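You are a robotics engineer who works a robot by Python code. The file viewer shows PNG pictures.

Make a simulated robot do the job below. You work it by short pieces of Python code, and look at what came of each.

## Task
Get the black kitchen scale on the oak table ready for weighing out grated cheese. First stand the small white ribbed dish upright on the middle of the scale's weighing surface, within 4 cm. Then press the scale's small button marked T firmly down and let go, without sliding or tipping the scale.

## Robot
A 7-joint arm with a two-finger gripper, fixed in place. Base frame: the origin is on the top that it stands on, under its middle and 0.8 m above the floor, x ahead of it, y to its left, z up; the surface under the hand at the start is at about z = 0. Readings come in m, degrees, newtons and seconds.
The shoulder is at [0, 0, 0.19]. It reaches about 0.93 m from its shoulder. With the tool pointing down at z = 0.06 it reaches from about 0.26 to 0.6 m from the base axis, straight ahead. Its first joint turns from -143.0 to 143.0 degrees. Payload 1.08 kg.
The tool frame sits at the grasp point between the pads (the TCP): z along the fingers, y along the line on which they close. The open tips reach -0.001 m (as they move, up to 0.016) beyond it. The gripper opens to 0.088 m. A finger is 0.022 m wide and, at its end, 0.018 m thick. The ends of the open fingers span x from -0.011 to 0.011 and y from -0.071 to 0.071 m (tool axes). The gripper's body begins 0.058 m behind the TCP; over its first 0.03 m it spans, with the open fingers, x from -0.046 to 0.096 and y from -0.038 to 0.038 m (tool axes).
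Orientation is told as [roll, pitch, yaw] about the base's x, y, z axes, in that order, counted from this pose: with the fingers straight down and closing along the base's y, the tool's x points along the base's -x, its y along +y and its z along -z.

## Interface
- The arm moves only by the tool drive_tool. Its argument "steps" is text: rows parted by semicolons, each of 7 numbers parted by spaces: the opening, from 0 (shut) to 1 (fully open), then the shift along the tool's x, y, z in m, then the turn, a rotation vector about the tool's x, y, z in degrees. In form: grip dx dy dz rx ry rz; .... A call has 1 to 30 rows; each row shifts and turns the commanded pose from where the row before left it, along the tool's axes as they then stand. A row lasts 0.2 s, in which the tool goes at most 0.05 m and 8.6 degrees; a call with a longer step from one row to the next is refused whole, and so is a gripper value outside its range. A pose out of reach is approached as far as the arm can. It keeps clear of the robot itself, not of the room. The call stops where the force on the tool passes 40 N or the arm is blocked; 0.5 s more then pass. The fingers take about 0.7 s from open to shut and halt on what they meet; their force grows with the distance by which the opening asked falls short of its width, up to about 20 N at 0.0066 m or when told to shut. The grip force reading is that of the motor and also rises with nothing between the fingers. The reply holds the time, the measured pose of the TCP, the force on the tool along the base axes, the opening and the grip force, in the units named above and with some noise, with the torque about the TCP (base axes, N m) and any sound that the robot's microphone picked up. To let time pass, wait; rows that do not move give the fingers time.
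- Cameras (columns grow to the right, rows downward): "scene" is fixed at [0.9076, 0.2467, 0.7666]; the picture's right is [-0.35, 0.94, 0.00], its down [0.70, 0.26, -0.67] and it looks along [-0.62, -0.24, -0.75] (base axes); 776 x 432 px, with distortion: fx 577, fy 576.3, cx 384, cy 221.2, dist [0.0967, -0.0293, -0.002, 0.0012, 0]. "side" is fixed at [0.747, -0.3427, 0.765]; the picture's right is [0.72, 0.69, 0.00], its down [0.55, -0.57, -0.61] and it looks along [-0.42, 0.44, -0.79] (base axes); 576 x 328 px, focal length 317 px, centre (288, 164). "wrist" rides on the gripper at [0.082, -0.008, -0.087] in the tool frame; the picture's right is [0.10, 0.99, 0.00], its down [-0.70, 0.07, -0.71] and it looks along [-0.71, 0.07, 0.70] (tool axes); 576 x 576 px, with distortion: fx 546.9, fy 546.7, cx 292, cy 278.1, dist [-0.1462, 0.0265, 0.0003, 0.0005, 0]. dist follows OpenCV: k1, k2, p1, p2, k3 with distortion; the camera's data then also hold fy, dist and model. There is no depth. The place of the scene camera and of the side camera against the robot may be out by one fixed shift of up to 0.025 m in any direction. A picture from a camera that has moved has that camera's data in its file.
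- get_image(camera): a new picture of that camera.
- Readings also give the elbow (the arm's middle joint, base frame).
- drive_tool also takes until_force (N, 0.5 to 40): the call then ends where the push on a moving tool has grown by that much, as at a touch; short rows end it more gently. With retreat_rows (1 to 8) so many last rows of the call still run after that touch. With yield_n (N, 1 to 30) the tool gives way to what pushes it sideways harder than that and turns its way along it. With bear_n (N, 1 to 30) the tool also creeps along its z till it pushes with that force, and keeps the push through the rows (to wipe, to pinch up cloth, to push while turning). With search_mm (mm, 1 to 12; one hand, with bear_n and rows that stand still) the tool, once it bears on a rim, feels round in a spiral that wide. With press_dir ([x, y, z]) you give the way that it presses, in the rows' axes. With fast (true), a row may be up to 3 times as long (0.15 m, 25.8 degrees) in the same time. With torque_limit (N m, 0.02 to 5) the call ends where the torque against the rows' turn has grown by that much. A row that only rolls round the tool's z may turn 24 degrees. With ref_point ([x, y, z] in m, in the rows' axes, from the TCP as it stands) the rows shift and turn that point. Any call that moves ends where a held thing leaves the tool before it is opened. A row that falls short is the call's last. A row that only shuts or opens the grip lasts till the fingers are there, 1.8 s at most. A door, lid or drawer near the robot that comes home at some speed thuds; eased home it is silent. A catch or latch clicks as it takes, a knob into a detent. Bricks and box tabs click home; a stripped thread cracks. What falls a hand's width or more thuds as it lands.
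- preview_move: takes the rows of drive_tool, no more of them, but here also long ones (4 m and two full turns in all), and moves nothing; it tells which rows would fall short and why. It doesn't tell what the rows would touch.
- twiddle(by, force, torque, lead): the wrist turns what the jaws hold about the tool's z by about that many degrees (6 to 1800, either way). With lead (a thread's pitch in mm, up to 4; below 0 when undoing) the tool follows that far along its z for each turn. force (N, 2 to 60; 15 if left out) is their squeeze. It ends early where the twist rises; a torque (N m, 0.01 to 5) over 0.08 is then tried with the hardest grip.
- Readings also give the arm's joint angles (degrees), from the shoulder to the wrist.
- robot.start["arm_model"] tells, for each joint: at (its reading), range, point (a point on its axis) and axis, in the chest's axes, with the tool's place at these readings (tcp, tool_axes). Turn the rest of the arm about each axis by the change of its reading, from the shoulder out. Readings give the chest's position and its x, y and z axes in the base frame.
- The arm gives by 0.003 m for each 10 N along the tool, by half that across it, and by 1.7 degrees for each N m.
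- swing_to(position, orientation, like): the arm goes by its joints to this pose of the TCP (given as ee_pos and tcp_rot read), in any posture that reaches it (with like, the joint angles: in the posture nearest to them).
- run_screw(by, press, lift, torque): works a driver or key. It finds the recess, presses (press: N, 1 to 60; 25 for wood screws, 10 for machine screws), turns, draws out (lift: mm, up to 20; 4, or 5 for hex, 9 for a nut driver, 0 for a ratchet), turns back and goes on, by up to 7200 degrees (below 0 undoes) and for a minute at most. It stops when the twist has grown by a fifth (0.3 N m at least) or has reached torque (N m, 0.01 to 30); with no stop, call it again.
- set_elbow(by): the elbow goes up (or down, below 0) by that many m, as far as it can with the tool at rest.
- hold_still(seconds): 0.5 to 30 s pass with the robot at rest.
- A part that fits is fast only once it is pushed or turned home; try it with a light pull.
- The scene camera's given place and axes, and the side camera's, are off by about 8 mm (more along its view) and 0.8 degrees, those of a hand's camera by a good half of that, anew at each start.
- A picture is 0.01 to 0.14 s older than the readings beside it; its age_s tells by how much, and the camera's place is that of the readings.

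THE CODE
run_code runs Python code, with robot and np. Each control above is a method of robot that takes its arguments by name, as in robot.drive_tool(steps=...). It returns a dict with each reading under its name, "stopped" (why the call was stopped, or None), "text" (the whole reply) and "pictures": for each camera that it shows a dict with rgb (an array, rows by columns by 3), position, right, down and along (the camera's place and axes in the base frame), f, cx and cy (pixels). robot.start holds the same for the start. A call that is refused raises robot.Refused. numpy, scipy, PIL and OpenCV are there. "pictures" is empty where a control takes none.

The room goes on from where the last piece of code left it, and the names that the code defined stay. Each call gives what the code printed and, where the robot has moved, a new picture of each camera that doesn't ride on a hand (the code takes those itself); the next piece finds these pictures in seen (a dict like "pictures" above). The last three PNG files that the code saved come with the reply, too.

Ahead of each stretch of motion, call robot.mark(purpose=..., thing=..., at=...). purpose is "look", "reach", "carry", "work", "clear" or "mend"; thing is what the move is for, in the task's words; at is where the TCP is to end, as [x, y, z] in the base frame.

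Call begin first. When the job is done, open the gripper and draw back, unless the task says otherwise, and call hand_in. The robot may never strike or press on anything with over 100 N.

Request:
begin()

```text
The code runs in /workdir/runs/start0.
t: 0.0
ee_pos: [0.4258, 0.3357, 0.2303]
tcp_rot: [0.0, 0.0, -0.1]
wrist_force: [0.4, 0.5, 0.2]
torque: [0.01, -0.02, 0.0]
opening: 0.088
grasp_force: 0.2
joint angles: [-28.1, 19.7, -7.1, 8.6, 7.2, 28.5, 39.7]
elbow: [0.2838, 0.2191, 0.4951]
chest position: [0.0001, 0.0001, 0.2756]
chest axes: [[1.0, 0.0, 0.0], [0.0, 1.0, 0.0], [0.0, 0.0, 1.0]]
at 0 s; pictures: scene, side
```

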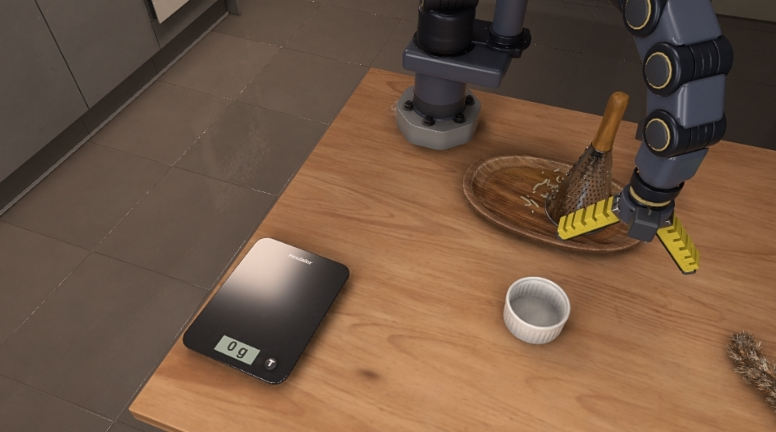

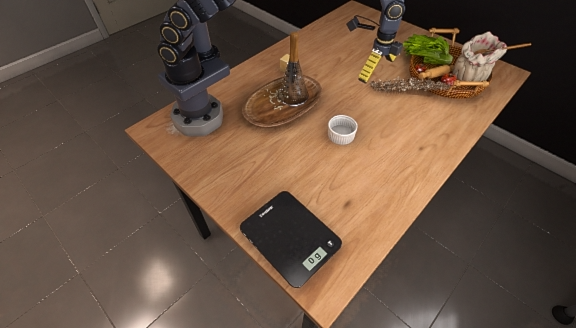

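```python
import numpy as np, cv2
from PIL import Image
s=robot.start
for k,v in s.items():
    if k!='pictures': print(k,':',v)
for c,p in s['pictures'].items():
    print(c,{k:v for k,v in p.items() if k!='rgb'})
w=robot.get_image(camera='wrist')
print(w.keys())
print({k:v for k,v in w['pictures']['wrist'].items() if k!='rgb'})
Image.fromarray(w['pictures']['wrist']['rgb']).save('w0.png')
Image.fromarray(s['pictures']['scene']['rgb']).resize((1552,864),Image.LANCZOS).save('sc0.png')
Image.fromarray(s['pictures']['side']['rgb']).resize((1728,984),Image.LANCZOS).save('si0.png')
```

```text
stopped : None
text : t: 0.0
ee_pos: [0.4258, 0.3357, 0.2303]
tcp_rot: [0.0, 0.0, -0.1]
wrist_force: [0.4, 0.5, 0.2]
torque: [0.01, -0.02, 0.0]
opening: 0.088
grasp_force: 0.2
joint angles: [-28.1, 19.7, -7.1, 8.6, 7.2, 28.5, 39.7]
elbow: [0.2838, 0.2191, 0.4951]
chest position: [0.0001, 0.0001, 0.2756]
chest axes: [[1.0, 0.0, 0.0], [0.0, 1.0, 0.0], [0.0, 0.0, 1.0]]
t : 0.0
ee_pos : [0.4258, 0.3357, 0.2303]
tcp_rot : [0.0, 0.0, -0.1]
wrist_force : [0.4, 0.5, 0.2]
torque : [0.01, -0.02, 0.0]
opening : 0.088
grasp_force : 0.2
joint angles : [-28.1, 19.7, -7.1, 8.6, 7.2, 28.5, 39.7]
elbow : [0.2838, 0.2191, 0.4951]
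chest position : [0.0001, 0.0001, 0.2756]
chest axes : [[1.0, 0.0, 0.0], [0.0, 1.0, 0.0], [0.0, 0.0, 1.0]]
arm_model : {'at': [-28.06, 19.71, -7.08, 8.65, 7.24, 28.52, 39.72], 'range': [[-141.0, 141.0], [-24.0, 37.0], [-36.0, 36.0], [-17.0, 37.0], [-164.0, 164.0], [-39.0, 39.0], [-172.0, 172.0]], 'point': [[0.0, 0.0, -0.085], [0.0481, 0.0256, 0.0961], [0.1294, 0.0768, 0.1535], [0.2853, 0.2196, 0.2181], [0.3283, 0.2554, 0.2137], [0.4262, 0.3367, 0.1298], [0.4262, 0.3367, 0.0698]], 'axis': [[0.0, 0.0, -1.0], [-1.4112, 2.6473, 0.0], [0.9059, 0.4829, -1.7164], [-2.5657, 3.0273, -0.5024], [0.7669, 0.6371, -0.0776], [-1.917, 2.3076, 0.0], [0.0, 0.0, -1.0]], 'slides': [False, False, False, False, False, False, False], 'tcp': [0.4262, 0.3367, -0.0451], 'tool_axes': [[-1.0, 0.0001, 0.0], [0.0001, 1.0, 0.0], [0.0, 0.0, -1.0]]}
scene {'position': array([0.9076, 0.2467, 0.7666]), 'right': array([-0.3542,  0.9352,  0.    ]), 'down': array([ 0.6971,  0.264 , -0.6666]), 'along': array([-0.6234, -0.2361, -0.7454]), 'f': 577.0, 'cx': 384.0, 'cy': 221.2, 'fy': 576.3, 'dist': array([ 0.0967, -0.0293, -0.002 ,  0.0012,  0.    ]), 'model': 'radial', 'age_s': 0.045}
wrist {'position': array([0.3436, 0.3283, 0.3169]), 'right': array([-0.1013,  0.9948,  0.0021]), 'down': array([0.7008, 0.0699, 0.7099]), 'along': array([ 0.7061,  0.0733, -0.7043]), 'f': 546.9, 'cx': 292.0, 'cy': 278.1, 'fy': 546.7, 'dist': array([-0.1462,  0.0265,  0.0003,  0.0005,  0.    ]), 'model': 'radial', 'age_s': 0.048}
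side {'position': array([ 0.747 , -0.3427,  0.765 ]), 'right': array([0.7214, 0.6925, 0.    ]), 'down': array([ 0.5473, -0.5702, -0.6127]), 'along': array([-0.4243,  0.442 , -0.7904]), 'f': 317.3, 'cx': 288.0, 'cy': 164.0, 'age_s': 0.03}
dict_keys(['stopped', 'text', 'taken', 'pictures'])
{'position': array([0.3436, 0.3283, 0.3169]), 'right': array([-0.1013,  0.9948,  0.0021]), 'down': array([0.7008, 0.0699, 0.7099]), 'along': array([ 0.7061,  0.0733, -0.7043]), 'f': 546.9, 'cx': 292.0, 'cy': 278.1, 'fy': 546.7, 'dist': array([-0.1462,  0.0265,  0.0003,  0.0005,  0.    ]), 'model': 'radial', 'age_s': 0.048}
at 0 s; pictures: w0.png, sc0.png, si0.png
```

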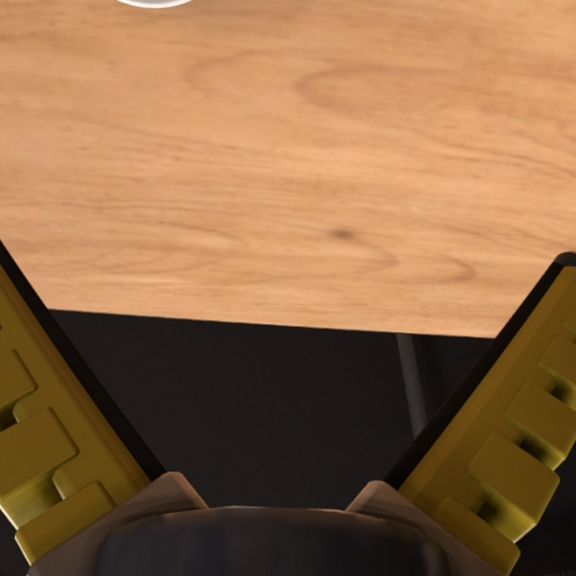

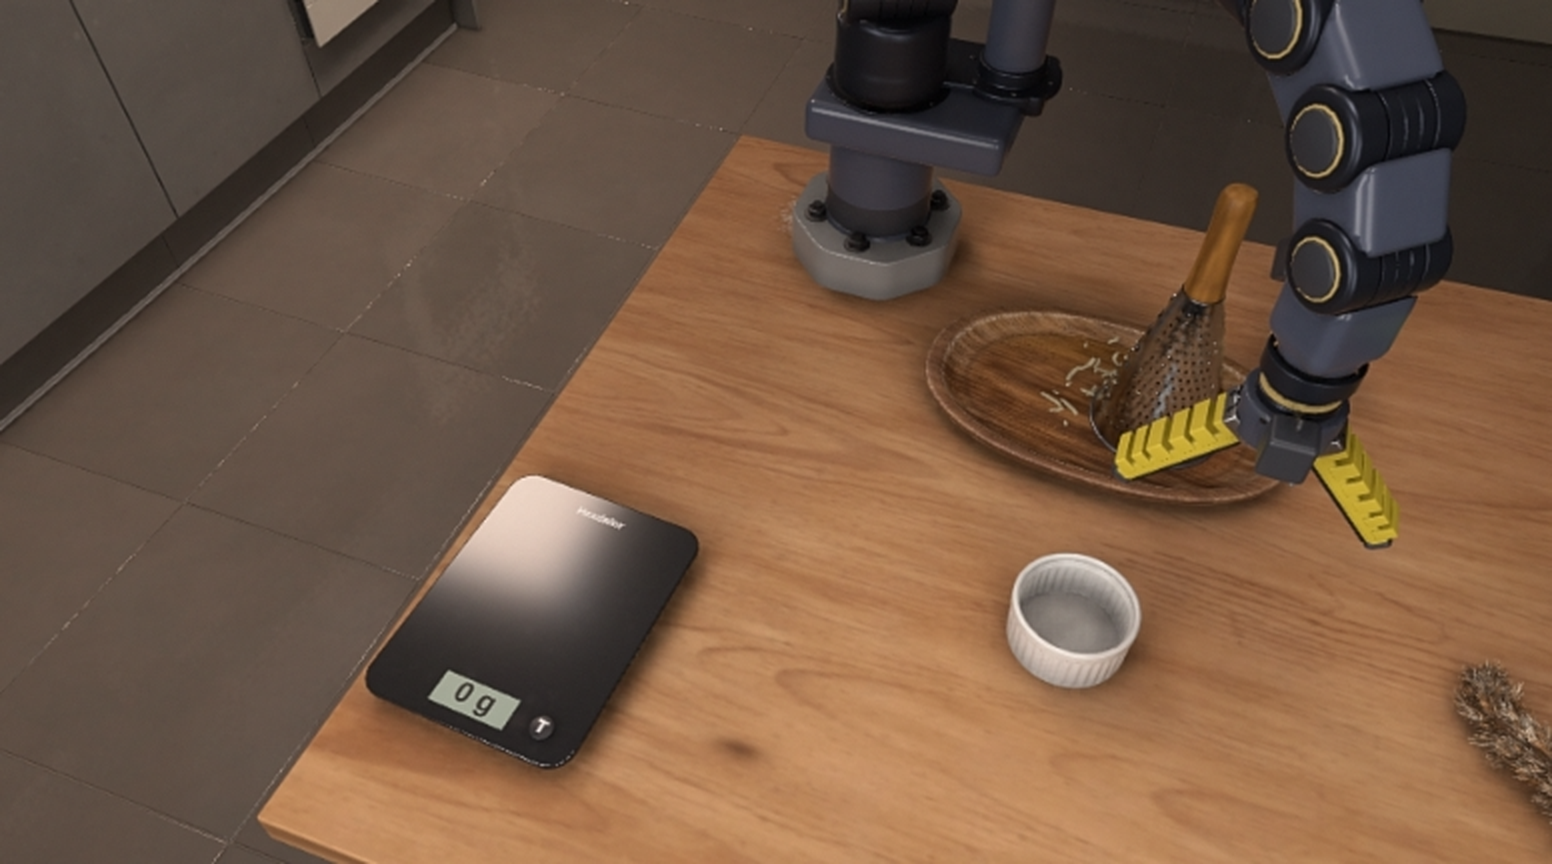

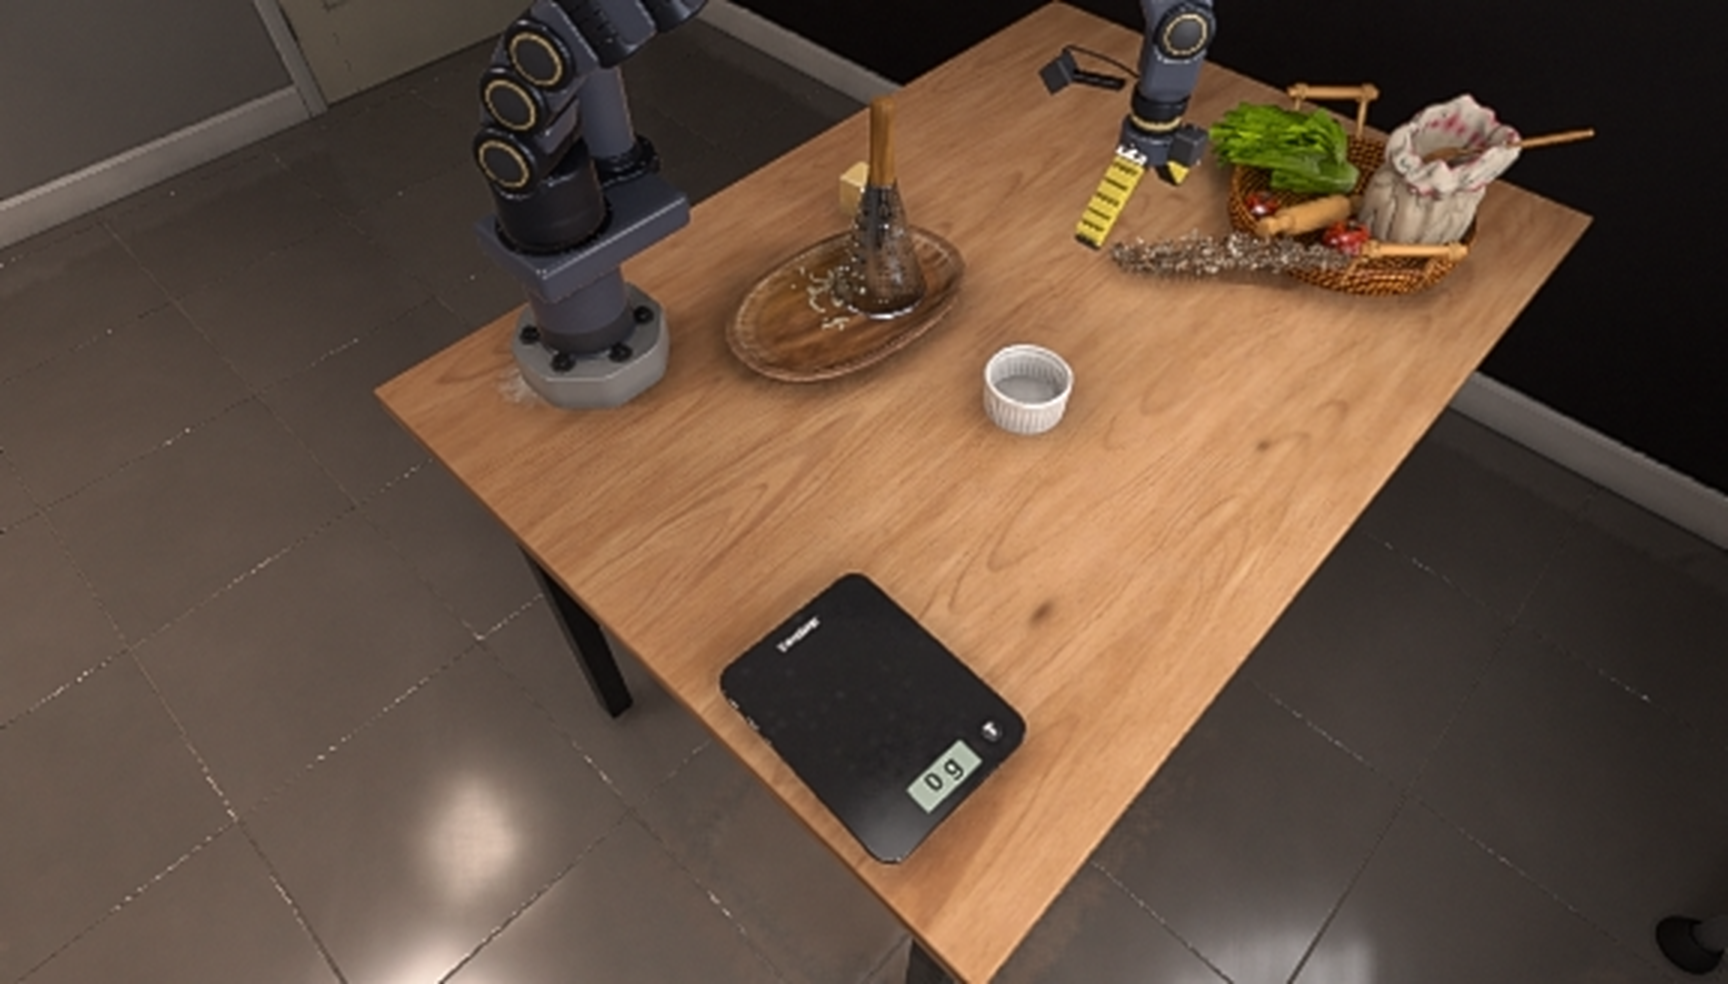

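```python
def camK(p):
    K=np.array([[p['f'],0,p['cx']],[0,p.get('fy',p['f']),p['cy']],[0,0,1.]])
    d=np.array(p.get('dist',np.zeros(5)),float)
    R=np.array([p['right'],p['down'],p['along']],float)
    return K,d,R,np.array(p['position'],float)
def ray(p,uv):
    K,d,R,c=camK(p)
    n=cv2.undistortPointsIter(np.array(uv,float).reshape(-1,1,2),K,d,None,None,(3,100,1e-10)).reshape(2)
    v=R.T@np.array([n[0],n[1],1.]); return c,v/np.linalg.norm(v)
def onz(p,uv,z):
    c,v=ray(p,uv); return c+v*(z-c[2])/v[2]
def proj(p,X):
    K,d,R,c=camK(p)
    X=np.array(X,float).reshape(-1,3)
    Y=(X-c)@R.T
    return cv2.projectPoints(Y,np.zeros(3),np.zeros(3),K,d)[0].reshape(-1,2)
def tri(obs):
    A=np.zeros((3,3));b=np.zeros(3)
    rs=[ray(p,uv) for p,uv in obs]
    for c,v in rs:
        M=np.eye(3)-np.outer(v,v);A+=M;b+=M@c
    X=np.linalg.solve(A,b)
    return X,[np.linalg.norm((np.eye(3)-np.outer(v,v))@(X-c)) for c,v in rs]
def crop(p,x0,y0,x1,y1,k,name,grid=10):
    im=p['rgb'][y0:y1,x0:x1]
    im=cv2.resize(im,None,fx=k,fy=k,interpolation=cv2.INTER_CUBIC).copy()
    if grid:
        for x in range((x0//grid+1)*grid,x1,grid):
            X=int((x-x0+.5)*k); cv2.line(im,(X,0),(X,8),(0,255,255),1); cv2.putText(im,str(x),(X-12,20),0,.4,(0,255,255),1)
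        for y in range((y0//grid+1)*grid,y1,grid):
            Y=int((y-y0+.5)*k); cv2.line(im,(0,Y),(8,Y),(0,255,255),1); cv2.putText(im,str(y),(10,Y+4),0,.4,(0,255,255),1)
    Image.fromarray(im).save(name)
SC=s['pictures']['scene'];SI=s['pictures']['side'];W0=w['pictures']['wrist']
crop(SC,490,265,590,355,10,'a.png')
crop(SI,315,105,370,155,16,'b.png',5)
crop(SC,170,225,360,395,6,'c.png')
```

```text
at 0 s; pictures: a.png, b.png, c.png
```

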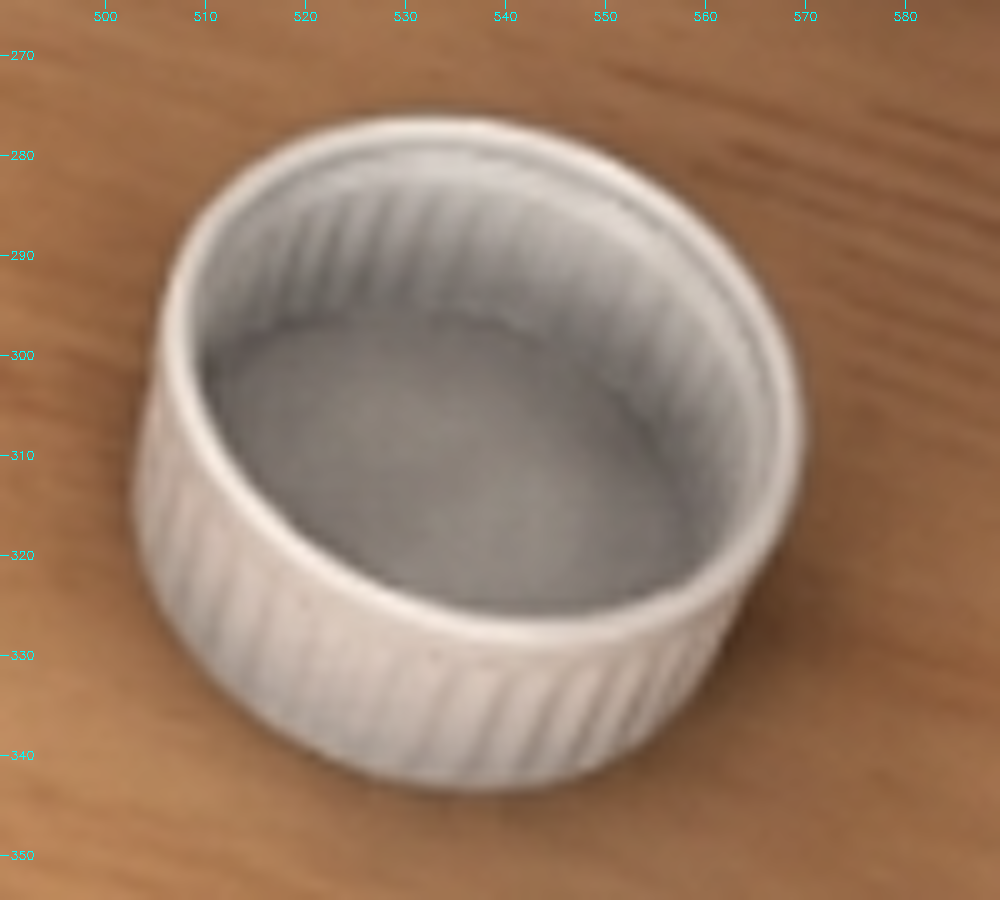

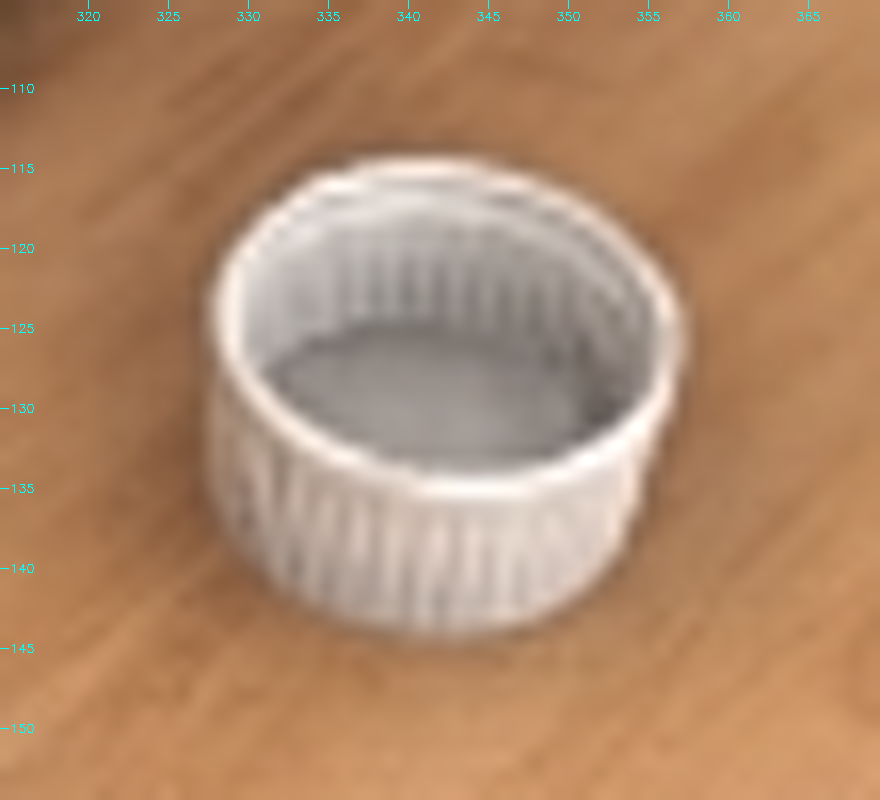

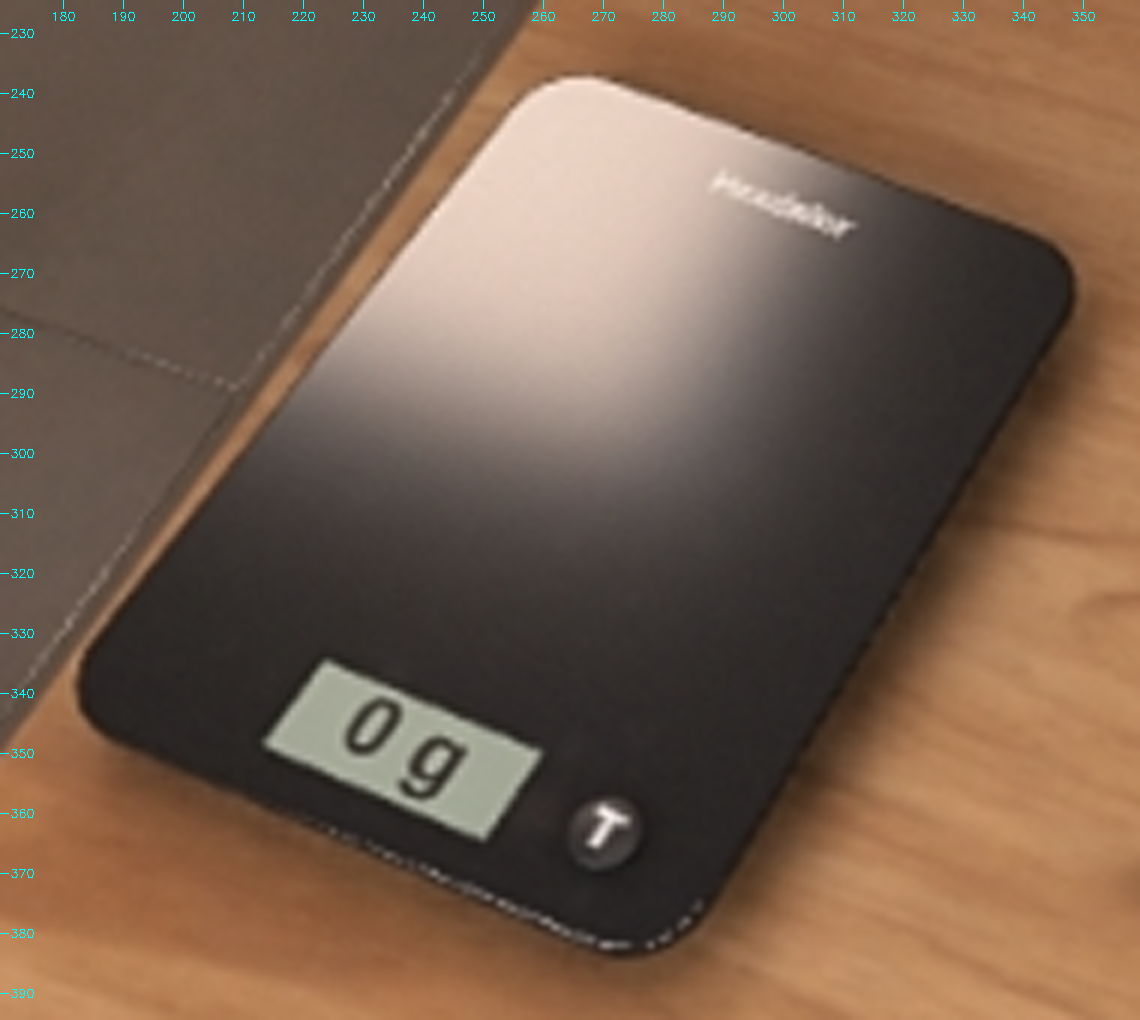

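```python
crop(SI,232,183,350,295,9,'a.png')
crop(SC,545,150,715,285,6,'b.png')
crop(SI,340,0,420,95,10,'c.png')
```

```text
at 0 s; pictures: a.png, b.png, c.png
```

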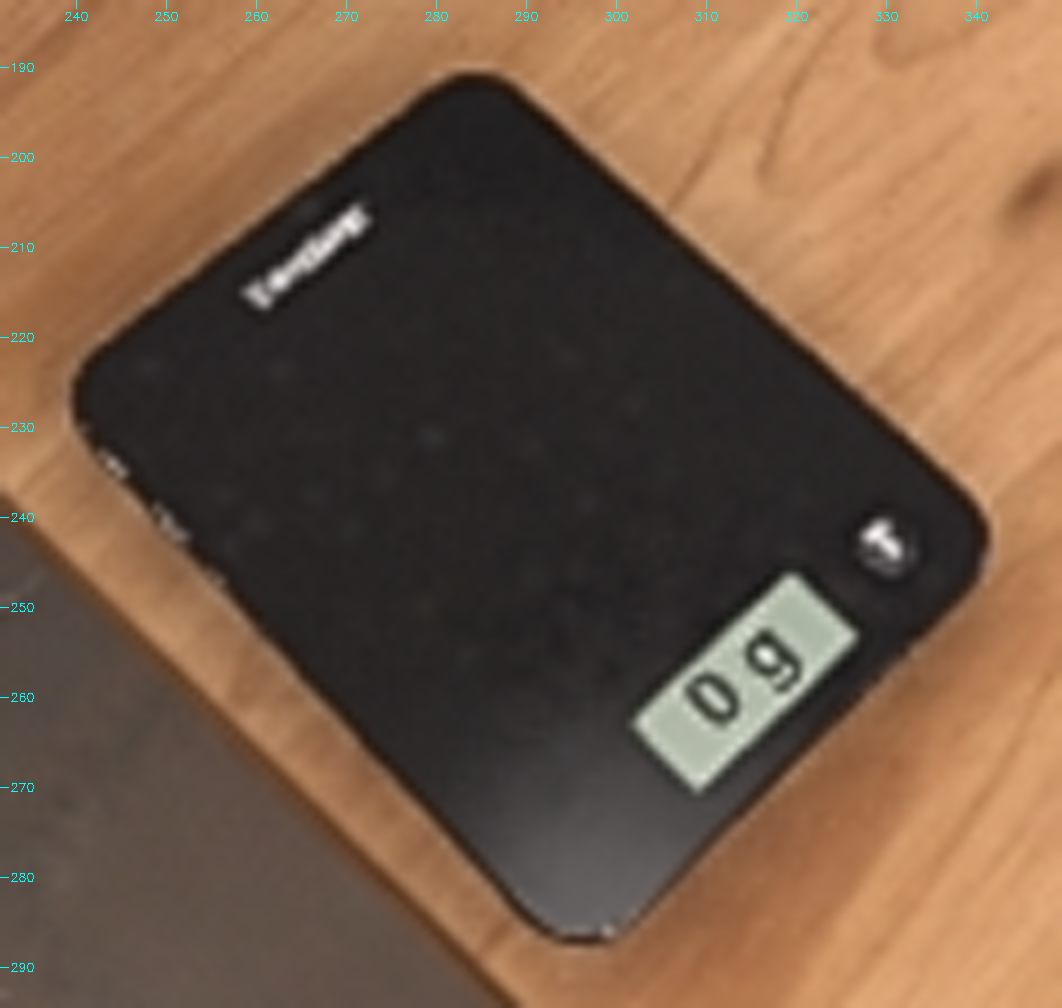

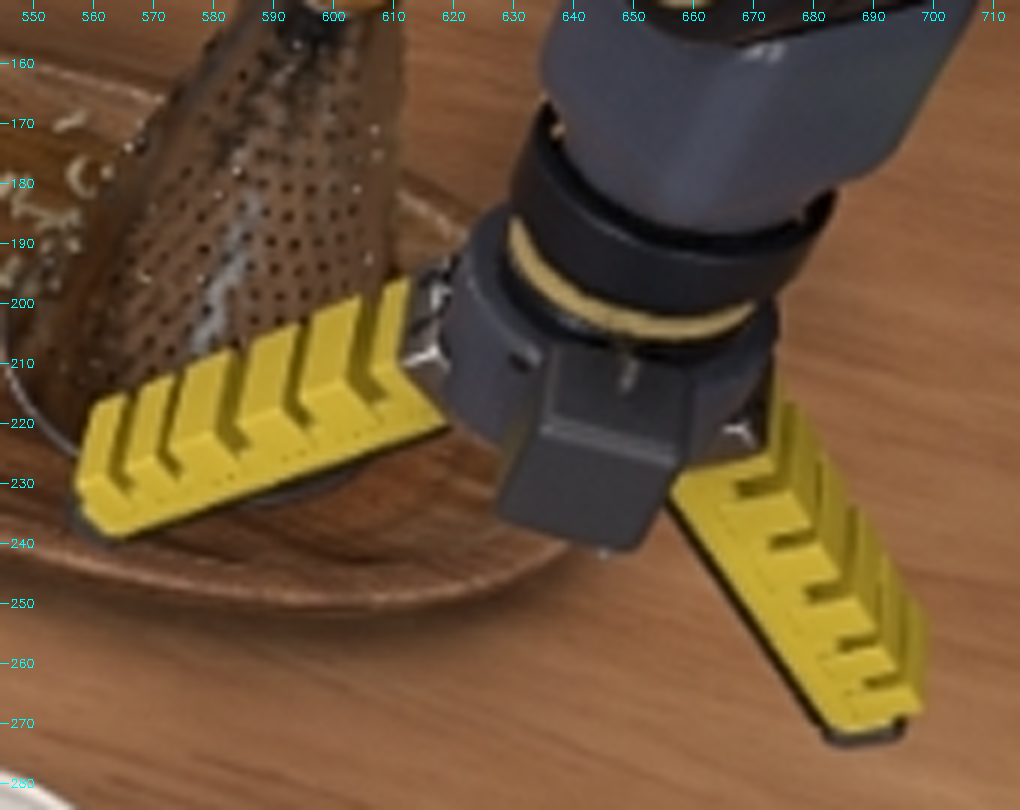

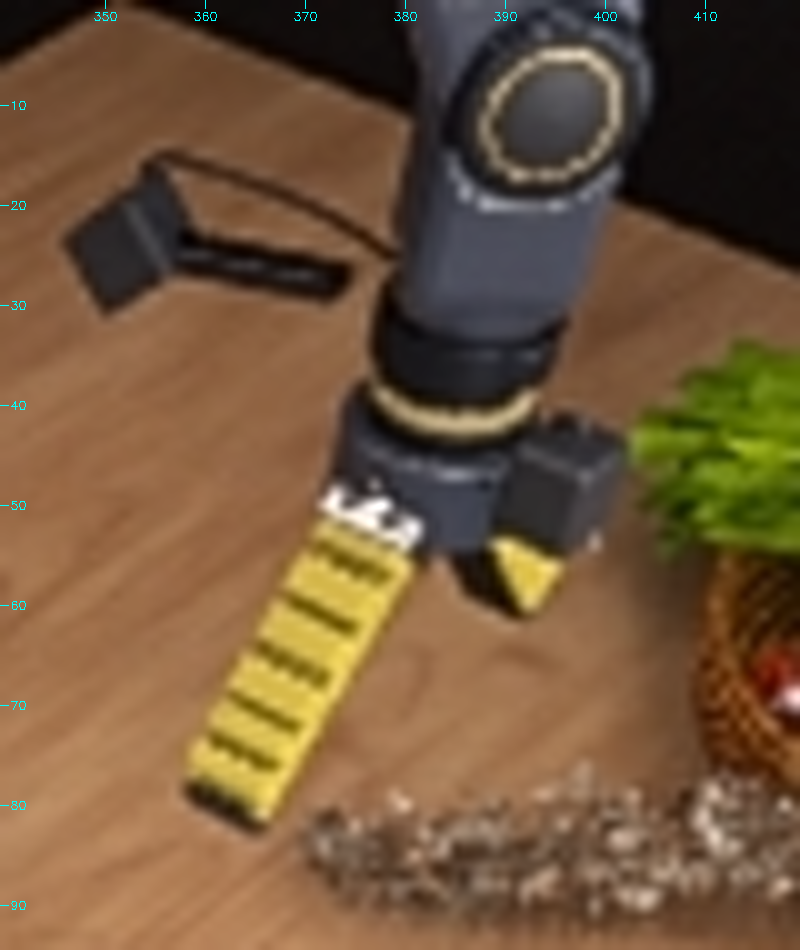

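```python
crop(SC,360,55,495,160,8,'a.png')
crop(SI,115,80,235,145,9,'b.png')
crop(W0,60,0,260,60,5,'c.png',20)
```

```text
at 0 s; pictures: a.png, b.png, c.png
```

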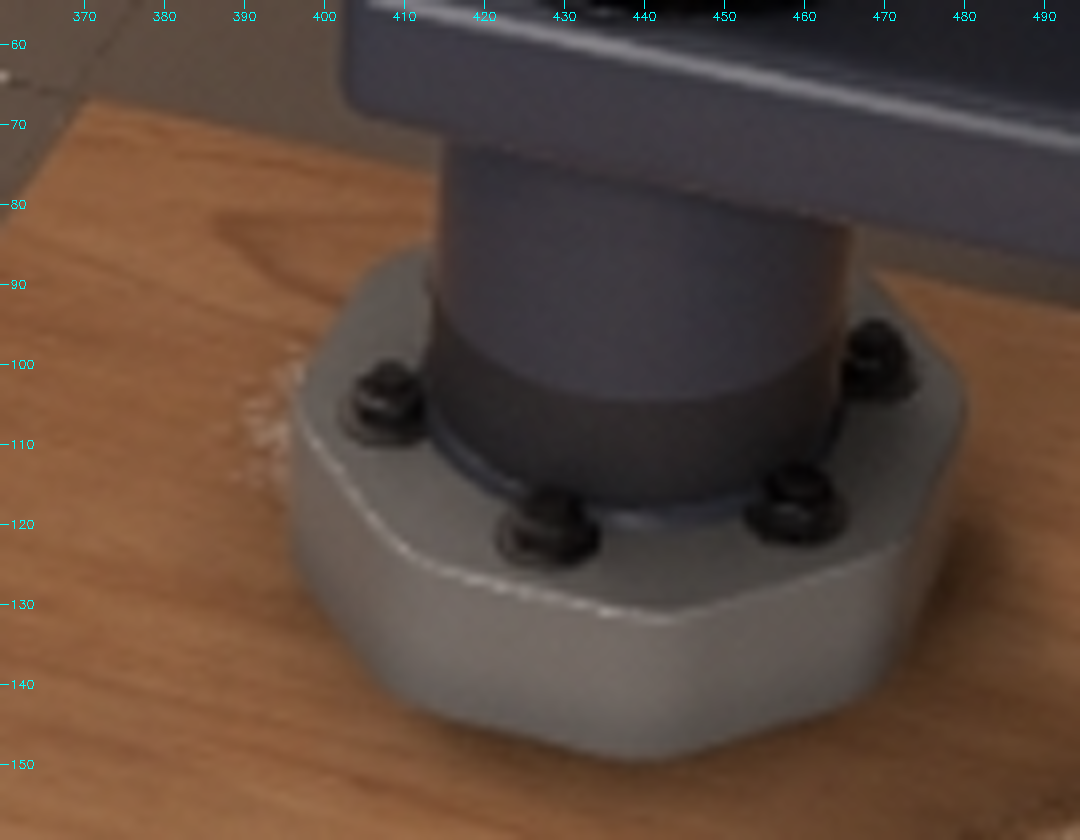

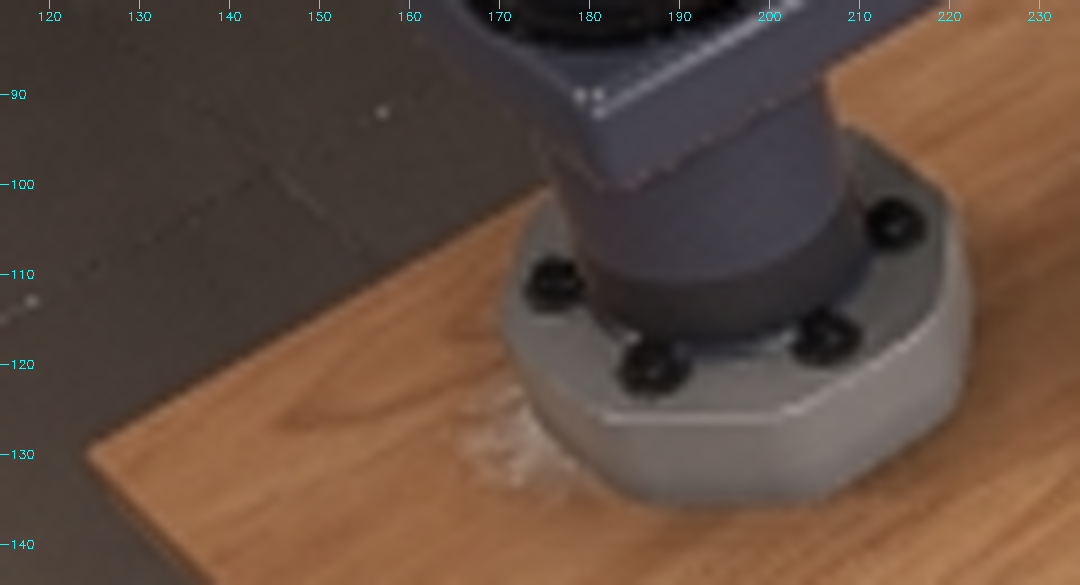

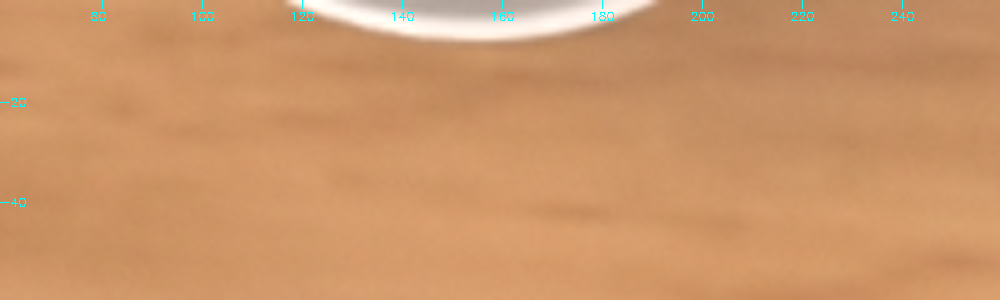

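```python
np.set_printoptions(precision=4,suppress=True)
def cp(x0,y0,k,X,Y): return (x0+X/k-.5,y0+Y/k-.5)
pts={
'rim_c':(cp(490,265,10,483,381),cp(315,105,16,447,329)),
'T':(cp(170,225,6,606,826),cp(232,183,9,884,541)),
'd1':(cp(170,225,6,325,658),cp(232,183,9,631,723)),
'd2':(cp(170,225,6,543,751),cp(232,183,9,793,571)),
'd3':(cp(170,225,6,486,842),cp(232,183,9,859,635)),
'd4':(cp(170,225,6,262,744),cp(232,183,9,697,795)),
'logo':(cp(170,225,6,782,205),cp(232,183,9,308,257)),
'tabcorner':(cp(360,55,8,90,99),cp(115,80,9,86,455)),
'tabcorner2':((258/2-.5,819/2-.5),(987/3-.5,986/3-.5)),
'knot':((737/2-.5,747/2-.5),(1042/3-.5,611/3-.5)),
'b1':(cp(360,55,8,388,410),cp(115,80,9,654,370)),
'b2':(cp(360,55,8,549,533),cp(115,80,9,826,339)),
'b3':(cp(360,55,8,796,510),cp(115,80,9,894,225)),
'grain':(cp(360,55,8,215,222),cp(115,80,9,275,427)),
}
for k,(a,b) in pts.items():
    X,e=tri([(SC,a),(SI,b)]);print(k,X,np.round(e,4), onz(SC,a,0),onz(SI,b,0))
print('bolt4 scene',onz(SC,cp(360,55,8,876,372),0.04),'side',onz(SI,cp(115,80,9,555,285),0.04))
print('wrist knot',onz(W0,(342,234),0),' side knot2',onz(SI,(1263/3-.5,444/3-.5),0))
print('wrist table edge',onz(W0,(50,309),0),onz(W0,(490,338),0))
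print('wrist rim',[onz(W0,(155,8),z) for z in (.04,.05)])
T=np.array(s['ee_pos'])
for c in (SC,SI): print(proj(c,[T,T+[0,.06,0],T+[0,-.06,0],T+[0,.071,0],T+[0,-.071,0]]))
```

```text
rim_c [0.3794 0.2876 0.0506] [0.0003 0.0003] [0.3417 0.2906 0.    ] [ 0.3537  0.332  -0.    ]
T [ 0.597  -0.0392  0.035 ] [0.0002 0.0002] [ 0.5824 -0.0529  0.    ] [ 0.5896 -0.0246 -0.    ]
d1 [ 0.581  -0.1236  0.0341] [0. 0.] [ 0.5657 -0.1409  0.    ] [ 0.5732 -0.1134  0.    ]
d2 [ 0.5847 -0.0626  0.0343] [0.0003 0.0003] [ 0.5699 -0.0771  0.    ] [ 0.5768 -0.0494  0.    ]
d3 [ 0.609  -0.0638  0.0331] [0.0005 0.0005] [ 0.5961 -0.0779  0.    ] [ 0.6022 -0.051   0.    ]
d4 [ 0.6057 -0.1256  0.0333] [0.0001 0.0001] [ 0.5919 -0.1424  0.    ] [ 0.5993 -0.1157  0.    ]
logo [ 0.4175 -0.0848  0.0305] [0.0012 0.0012] [ 0.3958 -0.0985  0.    ] [ 0.4052 -0.0746  0.    ]
tabcorner [-0.1535 -0.1895  0.0078] [0.0044 0.0044] [-0.172  -0.1952  0.    ] [-0.156  -0.1895  0.    ]
tabcorner2 [ 0.7148 -0.1852  0.0233] [0.0007 0.0007] [ 0.7095 -0.1989  0.    ] [ 0.7131 -0.1801  0.    ]
knot [0.555  0.0895 0.0157] [0.0009 0.0009] [0.5486 0.0861 0.    ] [0.55  0.099 0.   ]
b1 [ 0.0153 -0.0417  0.0593] [0.003 0.003] [-0.0647 -0.0662  0.    ] [-0.0416 -0.018   0.    ]
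b2 [0.0453 0.0101 0.0581] [0.0028 0.0028] [-0.0301 -0.0094  0.    ] [-0.0081  0.0374  0.    ]
b3 [0.016  0.0636 0.0585] [0.0025 0.0025] [-0.0618  0.0485  0.    ] [-0.0407  0.0956  0.    ]
grain [-0.1119 -0.135   0.0091] [0.0026 0.0026] [-0.1286 -0.1401  0.    ] [-0.1184 -0.1335  0.    ]
bolt4 scene [-0.0726  0.0625  0.04  ] side [-0.0636 -0.0343  0.04  ]
wrist knot [0.61   0.3944 0.    ]  side knot2 [ 0.5942  0.4246 -0.    ]
wrist table edge [0.7222 0.1485 0.    ] [0.7229 0.5562 0.    ]
wrist rim [array([0.4389, 0.2703, 0.04  ]), array([0.4355, 0.2724, 0.05  ])]
[[602.8281 259.8677]
 [658.8325 274.8979]
 [550.0392 245.6565]
 [669.481  277.7509]
 [540.6781 243.1315]]
[[375.9662  77.1691]
 [388.2232  67.5081]
 [362.928   87.4458]
 [390.3911  65.7994]
 [360.447   89.4013]]
at 0 s; pictures: none, as the robot has not moved
```

```python
def ortho(p,z,x0,x1,y0,y1,res=0.001):
    xs=np.arange(x0,x1,res);ys=np.arange(y0,y1,res)
    X,Y=np.meshgrid(xs,ys,indexing='ij')
    P=np.stack([X,Y,np.full_like(X,z)],-1).reshape(-1,3)
    K,d,R,c=camK(p)
    Yc=(P-c)@R.T
    n=Yc[:,:2]/Yc[:,2:]
    r2=(n**2).sum(1)
    k1,k2,p1,p2,k3=d
    f=1+k1*r2+k2*r2**2+k3*r2**3
    u=(n[:,0]*f+2*p1*n[:,0]*n[:,1]+p2*(r2+2*n[:,0]**2))*K[0,0]+K[0,2]
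    v=(n[:,1]*f+2*p2*n[:,0]*n[:,1]+p1*(r2+2*n[:,1]**2))*K[1,1]+K[1,2]
    bad=(Yc[:,2]<=0)|(r2>1.5)
    u[bad]=-10;v[bad]=-10
    return cv2.remap(p['rgb'],u.reshape(X.shape).astype('f4'),v.reshape(X.shape).astype('f4'),cv2.INTER_CUBIC)
def shifted(p,d):
    q=dict(p);q['position']=np.array(p['position'])+d;return q
d0=np.array([.014,-.012,-.014])
ims=[ortho(shifted(SC,d0),0,-.2,.78,-.25,.65),ortho(shifted(SI,d0),0,-.2,.78,-.25,.65),ortho(W0,0,-.2,.78,-.25,.65)]
for i,n in zip(ims,'abc'): Image.fromarray(i).save(n+'.png')
```

```text
at 0 s; pictures: a.png, b.png, c.png
```

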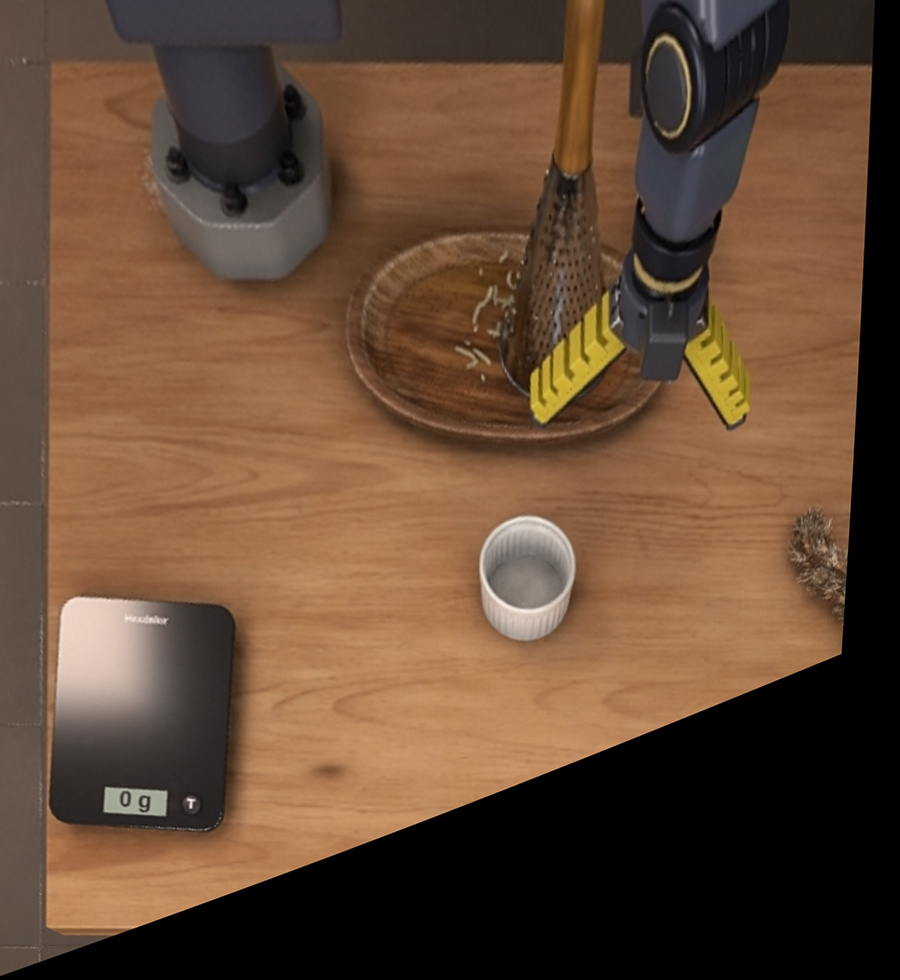

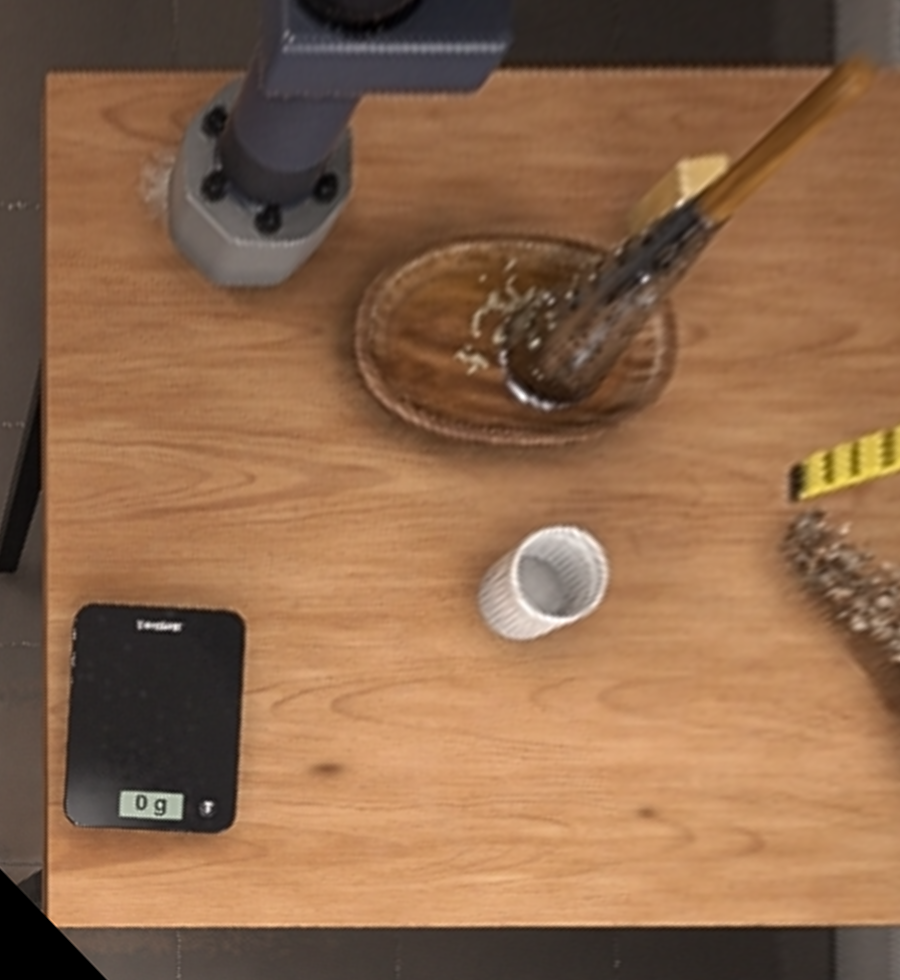

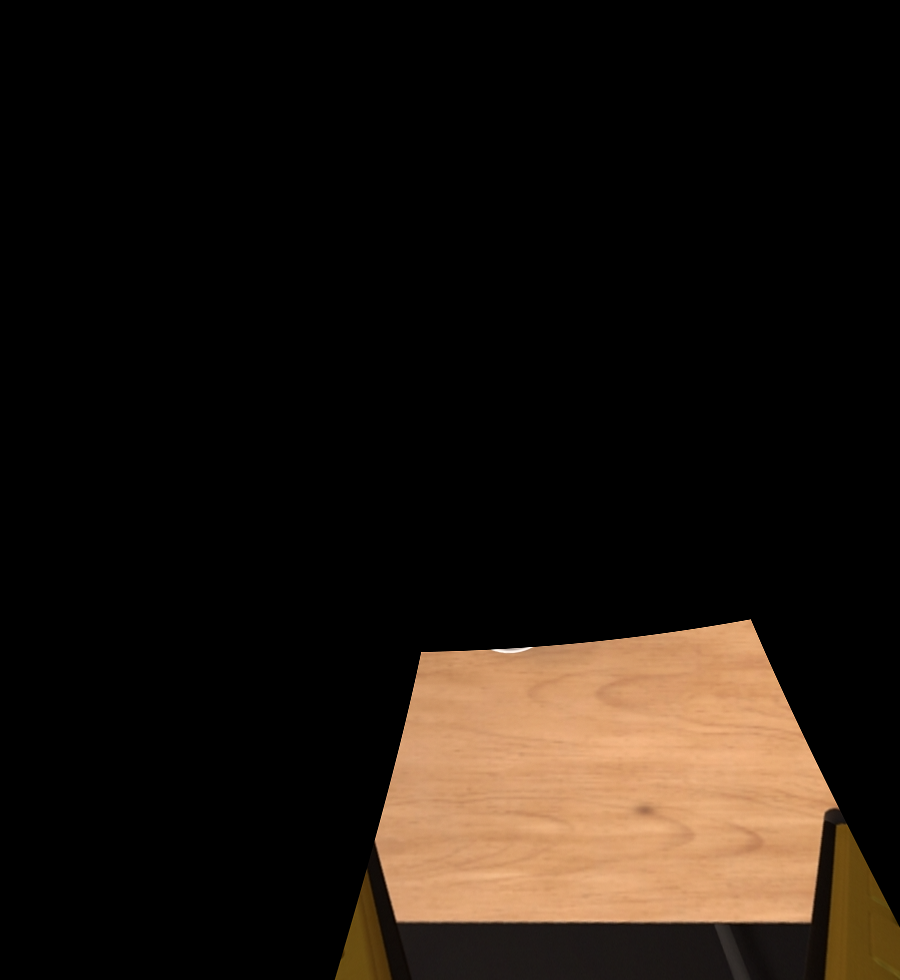

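```python
from scipy.optimize import least_squares
from scipy.spatial.transform import Rotation as Rot
def hp(im):
    g=cv2.cvtColor(im,cv2.COLOR_RGB2GRAY).astype('f4')
    return cv2.GaussianBlur(g,(0,0),1.8)-cv2.GaussianBlur(g,(0,0),8)
def woodmask(im):
    h=cv2.cvtColor(im,cv2.COLOR_RGB2HSV)
    m=((h[...,0]>7)&(h[...,0]<17)&(h[...,1]>80)&(h[...,1]<175)&(h[...,2]>110)).astype('u1')
    return cv2.erode(m,np.ones((13,13),'u1'))
def match(pa,pb,box=(-.2,.78,-.25,.65),h=28,sr=12,step=30,thr=.7):
    A=ortho(pa,0,*box);B=ortho(pb,0,*box)
    a,b=hp(A),hp(B);ma,mb=woodmask(A),woodmask(B);out=[]
    for i in range(h+sr,a.shape[0]-h-sr,step):
        for j in range(h+sr,a.shape[1]-h-sr,step):
            if ma[i-h:i+h+1,j-h:j+h+1].min()==0 or mb[i-h-4:i+h+5,j-h-4:j+h+5].min()==0: continue
            r=cv2.matchTemplate(b[i-h-sr:i+h+sr+1,j-h-sr:j+h+sr+1],a[i-h:i+h+1,j-h:j+h+1],cv2.TM_CCOEFF_NORMED)
            u,v=np.unravel_index(r.argmax(),r.shape)
            if r.max()<thr or min(u,v)==0 or max(u,v)==2*sr: continue
            cu=r[u-1,v]-2*r[u,v]+r[u+1,v];cv=r[u,v-1]-2*r[u,v]+r[u,v+1]
            if -cv<0.004: continue
            du=(r[u-1,v]-r[u+1,v])/2/cu;dv=(r[u,v-1]-r[u,v+1])/2/cv
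            Pa=[box[0]+i*.001,box[2]+j*.001,0];Pb=[Pa[0]+(u-sr+du)*.001,Pa[1]+(v-sr+dv)*.001,0]
            out.append((proj(pa,Pa)[0],proj(pb,Pb)[0],Pa,Pb))
    return out
m1=match(shifted(SC,d0),shifted(SI,d0));m2=match(W0,shifted(SI,d0));m3=match(W0,shifted(SC,d0))
print(len(m1),len(m2),len(m3))
def adj(p,x):
    q=dict(p);R=Rot.from_rotvec(x[3:6]).as_matrix()
    q['position']=np.array(p['position'])+x[:3]
    for k in('right','down','along'): q[k]=R@np.array(p[k])
    return q
def onzs(p,uv,z=0):
    K,d,R,c=camK(p)
    n=cv2.undistortPointsIter(np.array(uv,float).reshape(-1,1,2),K,d,None,None,(3,50,1e-10)).reshape(-1,2)
    v=np.c_[n,np.ones(len(n))]@R
    return c+v*((z-c[2])/v[:,2])[:,None]
def cams(x):
    return adj(shifted(SC,x[:3]),x[3:9]),adj(shifted(SI,x[:3]),x[9:15]),adj(W0,x[15:21])
boltsSC={-60:pts['b1'][0],0:pts['b2'][0],60:pts['b3'][0],120:cp(360,55,8,876,372)}
boltsSI={-60:pts['b1'][1],0:pts['b2'][1],60:pts['b3'][1],-120:cp(115,80,9,555,285)}
def res(x):
    a,b,c=cams(x);r=[x[:3]/.014,x[3:6]/.005,x[6:9]/.008,x[9:12]/.005,x[12:15]/.008,x[15:18]/.003,x[18:21]/.005]
    for m,p,q in((m1,a,b),(m2,c,b),(m3,c,a)):
        if m:
            e=onzs(p,[t[0] for t in m])-onzs(q,[t[1] for t in m]); r+= [e[:,0]/.0012,e[:,1]/.0025]
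    for k in('T','d1','d2','d3','d4','rim_c'):
        r.append(np.array(tri([(a,pts[k][0]),(b,pts[k][1])])[1][:1])/.0005)
    for cam,B in((a,boltsSC),(b,boltsSI)):
        for an,uv in B.items():
            r.append((proj(cam,[x[21]*np.cos(np.radians(an)),x[21]*np.sin(np.radians(an)),x[22]])[0]-uv)/.8)
    return np.concatenate(r)
x0=np.zeros(23);x0[:3]=d0;x0[21:]=.06,.045
o=least_squares(res,x0,loss='soft_l1',x_scale=.01);print(o.x,o.cost,len(o.fun))
SCc,SIc,W0c=cams(o.x)
for k,(a,b) in pts.items():
    X,e=tri([(SCc,a),(SIc,b)]);print(k,X,np.round(e,4))
```

```text
165 79 7
[ 0.0015 -0.0122 -0.0147 -0.0021 -0.0008 -0.0057 -0.0001 -0.0037  0.0027
  0.0023 -0.0003  0.0028 -0.0002 -0.0022 -0.0064  0.0005  0.002  -0.0013
  0.0039  0.0014  0.0025  0.0604  0.0479] 9.56767129610966 545
rim_c [0.3919 0.2724 0.0431] [0.0001 0.0001]
T [ 0.6037 -0.0502  0.0212] [0.0002 0.0002]
d1 [ 0.5871 -0.1343  0.019 ] [0.0001 0.0001]
d2 [ 0.5912 -0.0735  0.0202] [0. 0.]
d3 [ 0.6154 -0.0747  0.0189] [0.0001 0.0001]
d4 [ 0.6117 -0.1363  0.018 ] [0.0003 0.0003]
logo [ 0.4251 -0.0954  0.0167] [0.0002 0.0002]
tabcorner [-0.1372 -0.1985 -0.0026] [0.0006 0.0006]
tabcorner2 [ 0.7202 -0.1965  0.0066] [0.0002 0.0002]
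knot [0.563  0.0776 0.0045] [0.0004 0.0004]
b1 [ 0.0295 -0.0523  0.0484] [0. 0.]
b2 [ 0.0597 -0.0011  0.0475] [0.0001 0.0001]
b3 [0.0318 0.0517 0.0488] [0.0003 0.0003]
grain [-0.0958 -0.1445 -0.0011] [0.001 0.001]
at 0 s; pictures: none, as the robot has not moved
```

```python
rimSC=[cp(490,265,10,*q) for q in [(163,320),(195,220),(290,145),(430,115),(560,138),(680,200),(770,305),(804,420),(785,510),(690,605),(545,645),(400,613),(280,540),(195,440)]]
rimSI=[cp(315,105,16,*q) for q in [(213,315),(245,232),(330,172),(425,157),(540,180),(630,240),(683,335),(660,410),(580,475),(470,500),(360,478),(260,410)]]
footSC=[cp(490,265,10,*q) for q in [(135,520),(165,610),(240,705),(350,768),(480,793),(590,772),(670,720)]]
footSI=[cp(315,105,16,*q) for q in [(215,500),(260,575),(340,620),(440,636),(530,618),(600,565)]]
def circ(x):
    r=[]
    for cam,U in((SCc,rimSC),(SIc,rimSI)):
        P=onzs(cam,U,x[2]);r.append(np.hypot(P[:,0]-x[0],P[:,1]-x[1])-x[3])
    return np.concatenate(r)
o2=least_squares(circ,[.39,.27,.045,.045]);print('rim',o2.x,np.std(o2.fun))
def circ2(x):
    r=[]
    for cam,U in((SCc,footSC),(SIc,footSI)):
        P=onzs(cam,U,x[0]);r.append(np.hypot(P[:,0]-o2.x[0],P[:,1]-o2.x[1])-x[1])
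    return np.concatenate(r)
o3=least_squares(circ2,[.002,.04]);print('foot z,r',o3.x,np.std(o3.fun))
for z in (0,.003):
  for cam,U in((SCc,footSC),(SIc,footSI)):
    P=onzs(cam,U,z);print(z,np.hypot(P[:,0]-o2.x[0],P[:,1]-o2.x[1]))
box=(.37,.67,-.23,.03)
A=ortho(SCc,.019,*box,res=.0005);B=ortho(SIc,.019,*box,res=.0005)
Image.fromarray(np.hstack([A,B])).save('a.png')
print(cv2.minAreaRect(np.argwhere(cv2.morphologyEx((B.max(2)<62).astype('u1'),cv2.MORPH_OPEN,np.ones((5,5),'u1'))[:,75:]>0).astype('f4')))
A=ortho(SCc,0,.2,.75,-.25,.5);B=ortho(SIc,0,.2,.75,-.25,.5)
Image.fromarray(np.clip(np.dstack([hp(A),hp(B),hp(B)])*14+128,0,255).astype('u1')).save('b.png')
```

```text
rim [0.3918 0.2715 0.0456 0.0451] 0.0007516528825969907
foot z,r [0.0008 0.0421] 0.0004948045143986872
0 [0.042  0.0415 0.042  0.042  0.0423 0.0424 0.0428]
0 [0.0411 0.0418 0.0414 0.0412 0.0411 0.0412]
0.003 [0.0426 0.0428 0.0437 0.0439 0.044  0.0436 0.0434]
0.003 [0.042  0.0439 0.0441 0.0438 0.0432 0.0421]
((293.3611755371094, 182.71401977539062), (333.1474914550781, 432.60430908203125), 86.523681640625)
at 0 s; pictures: a.png, b.png
```

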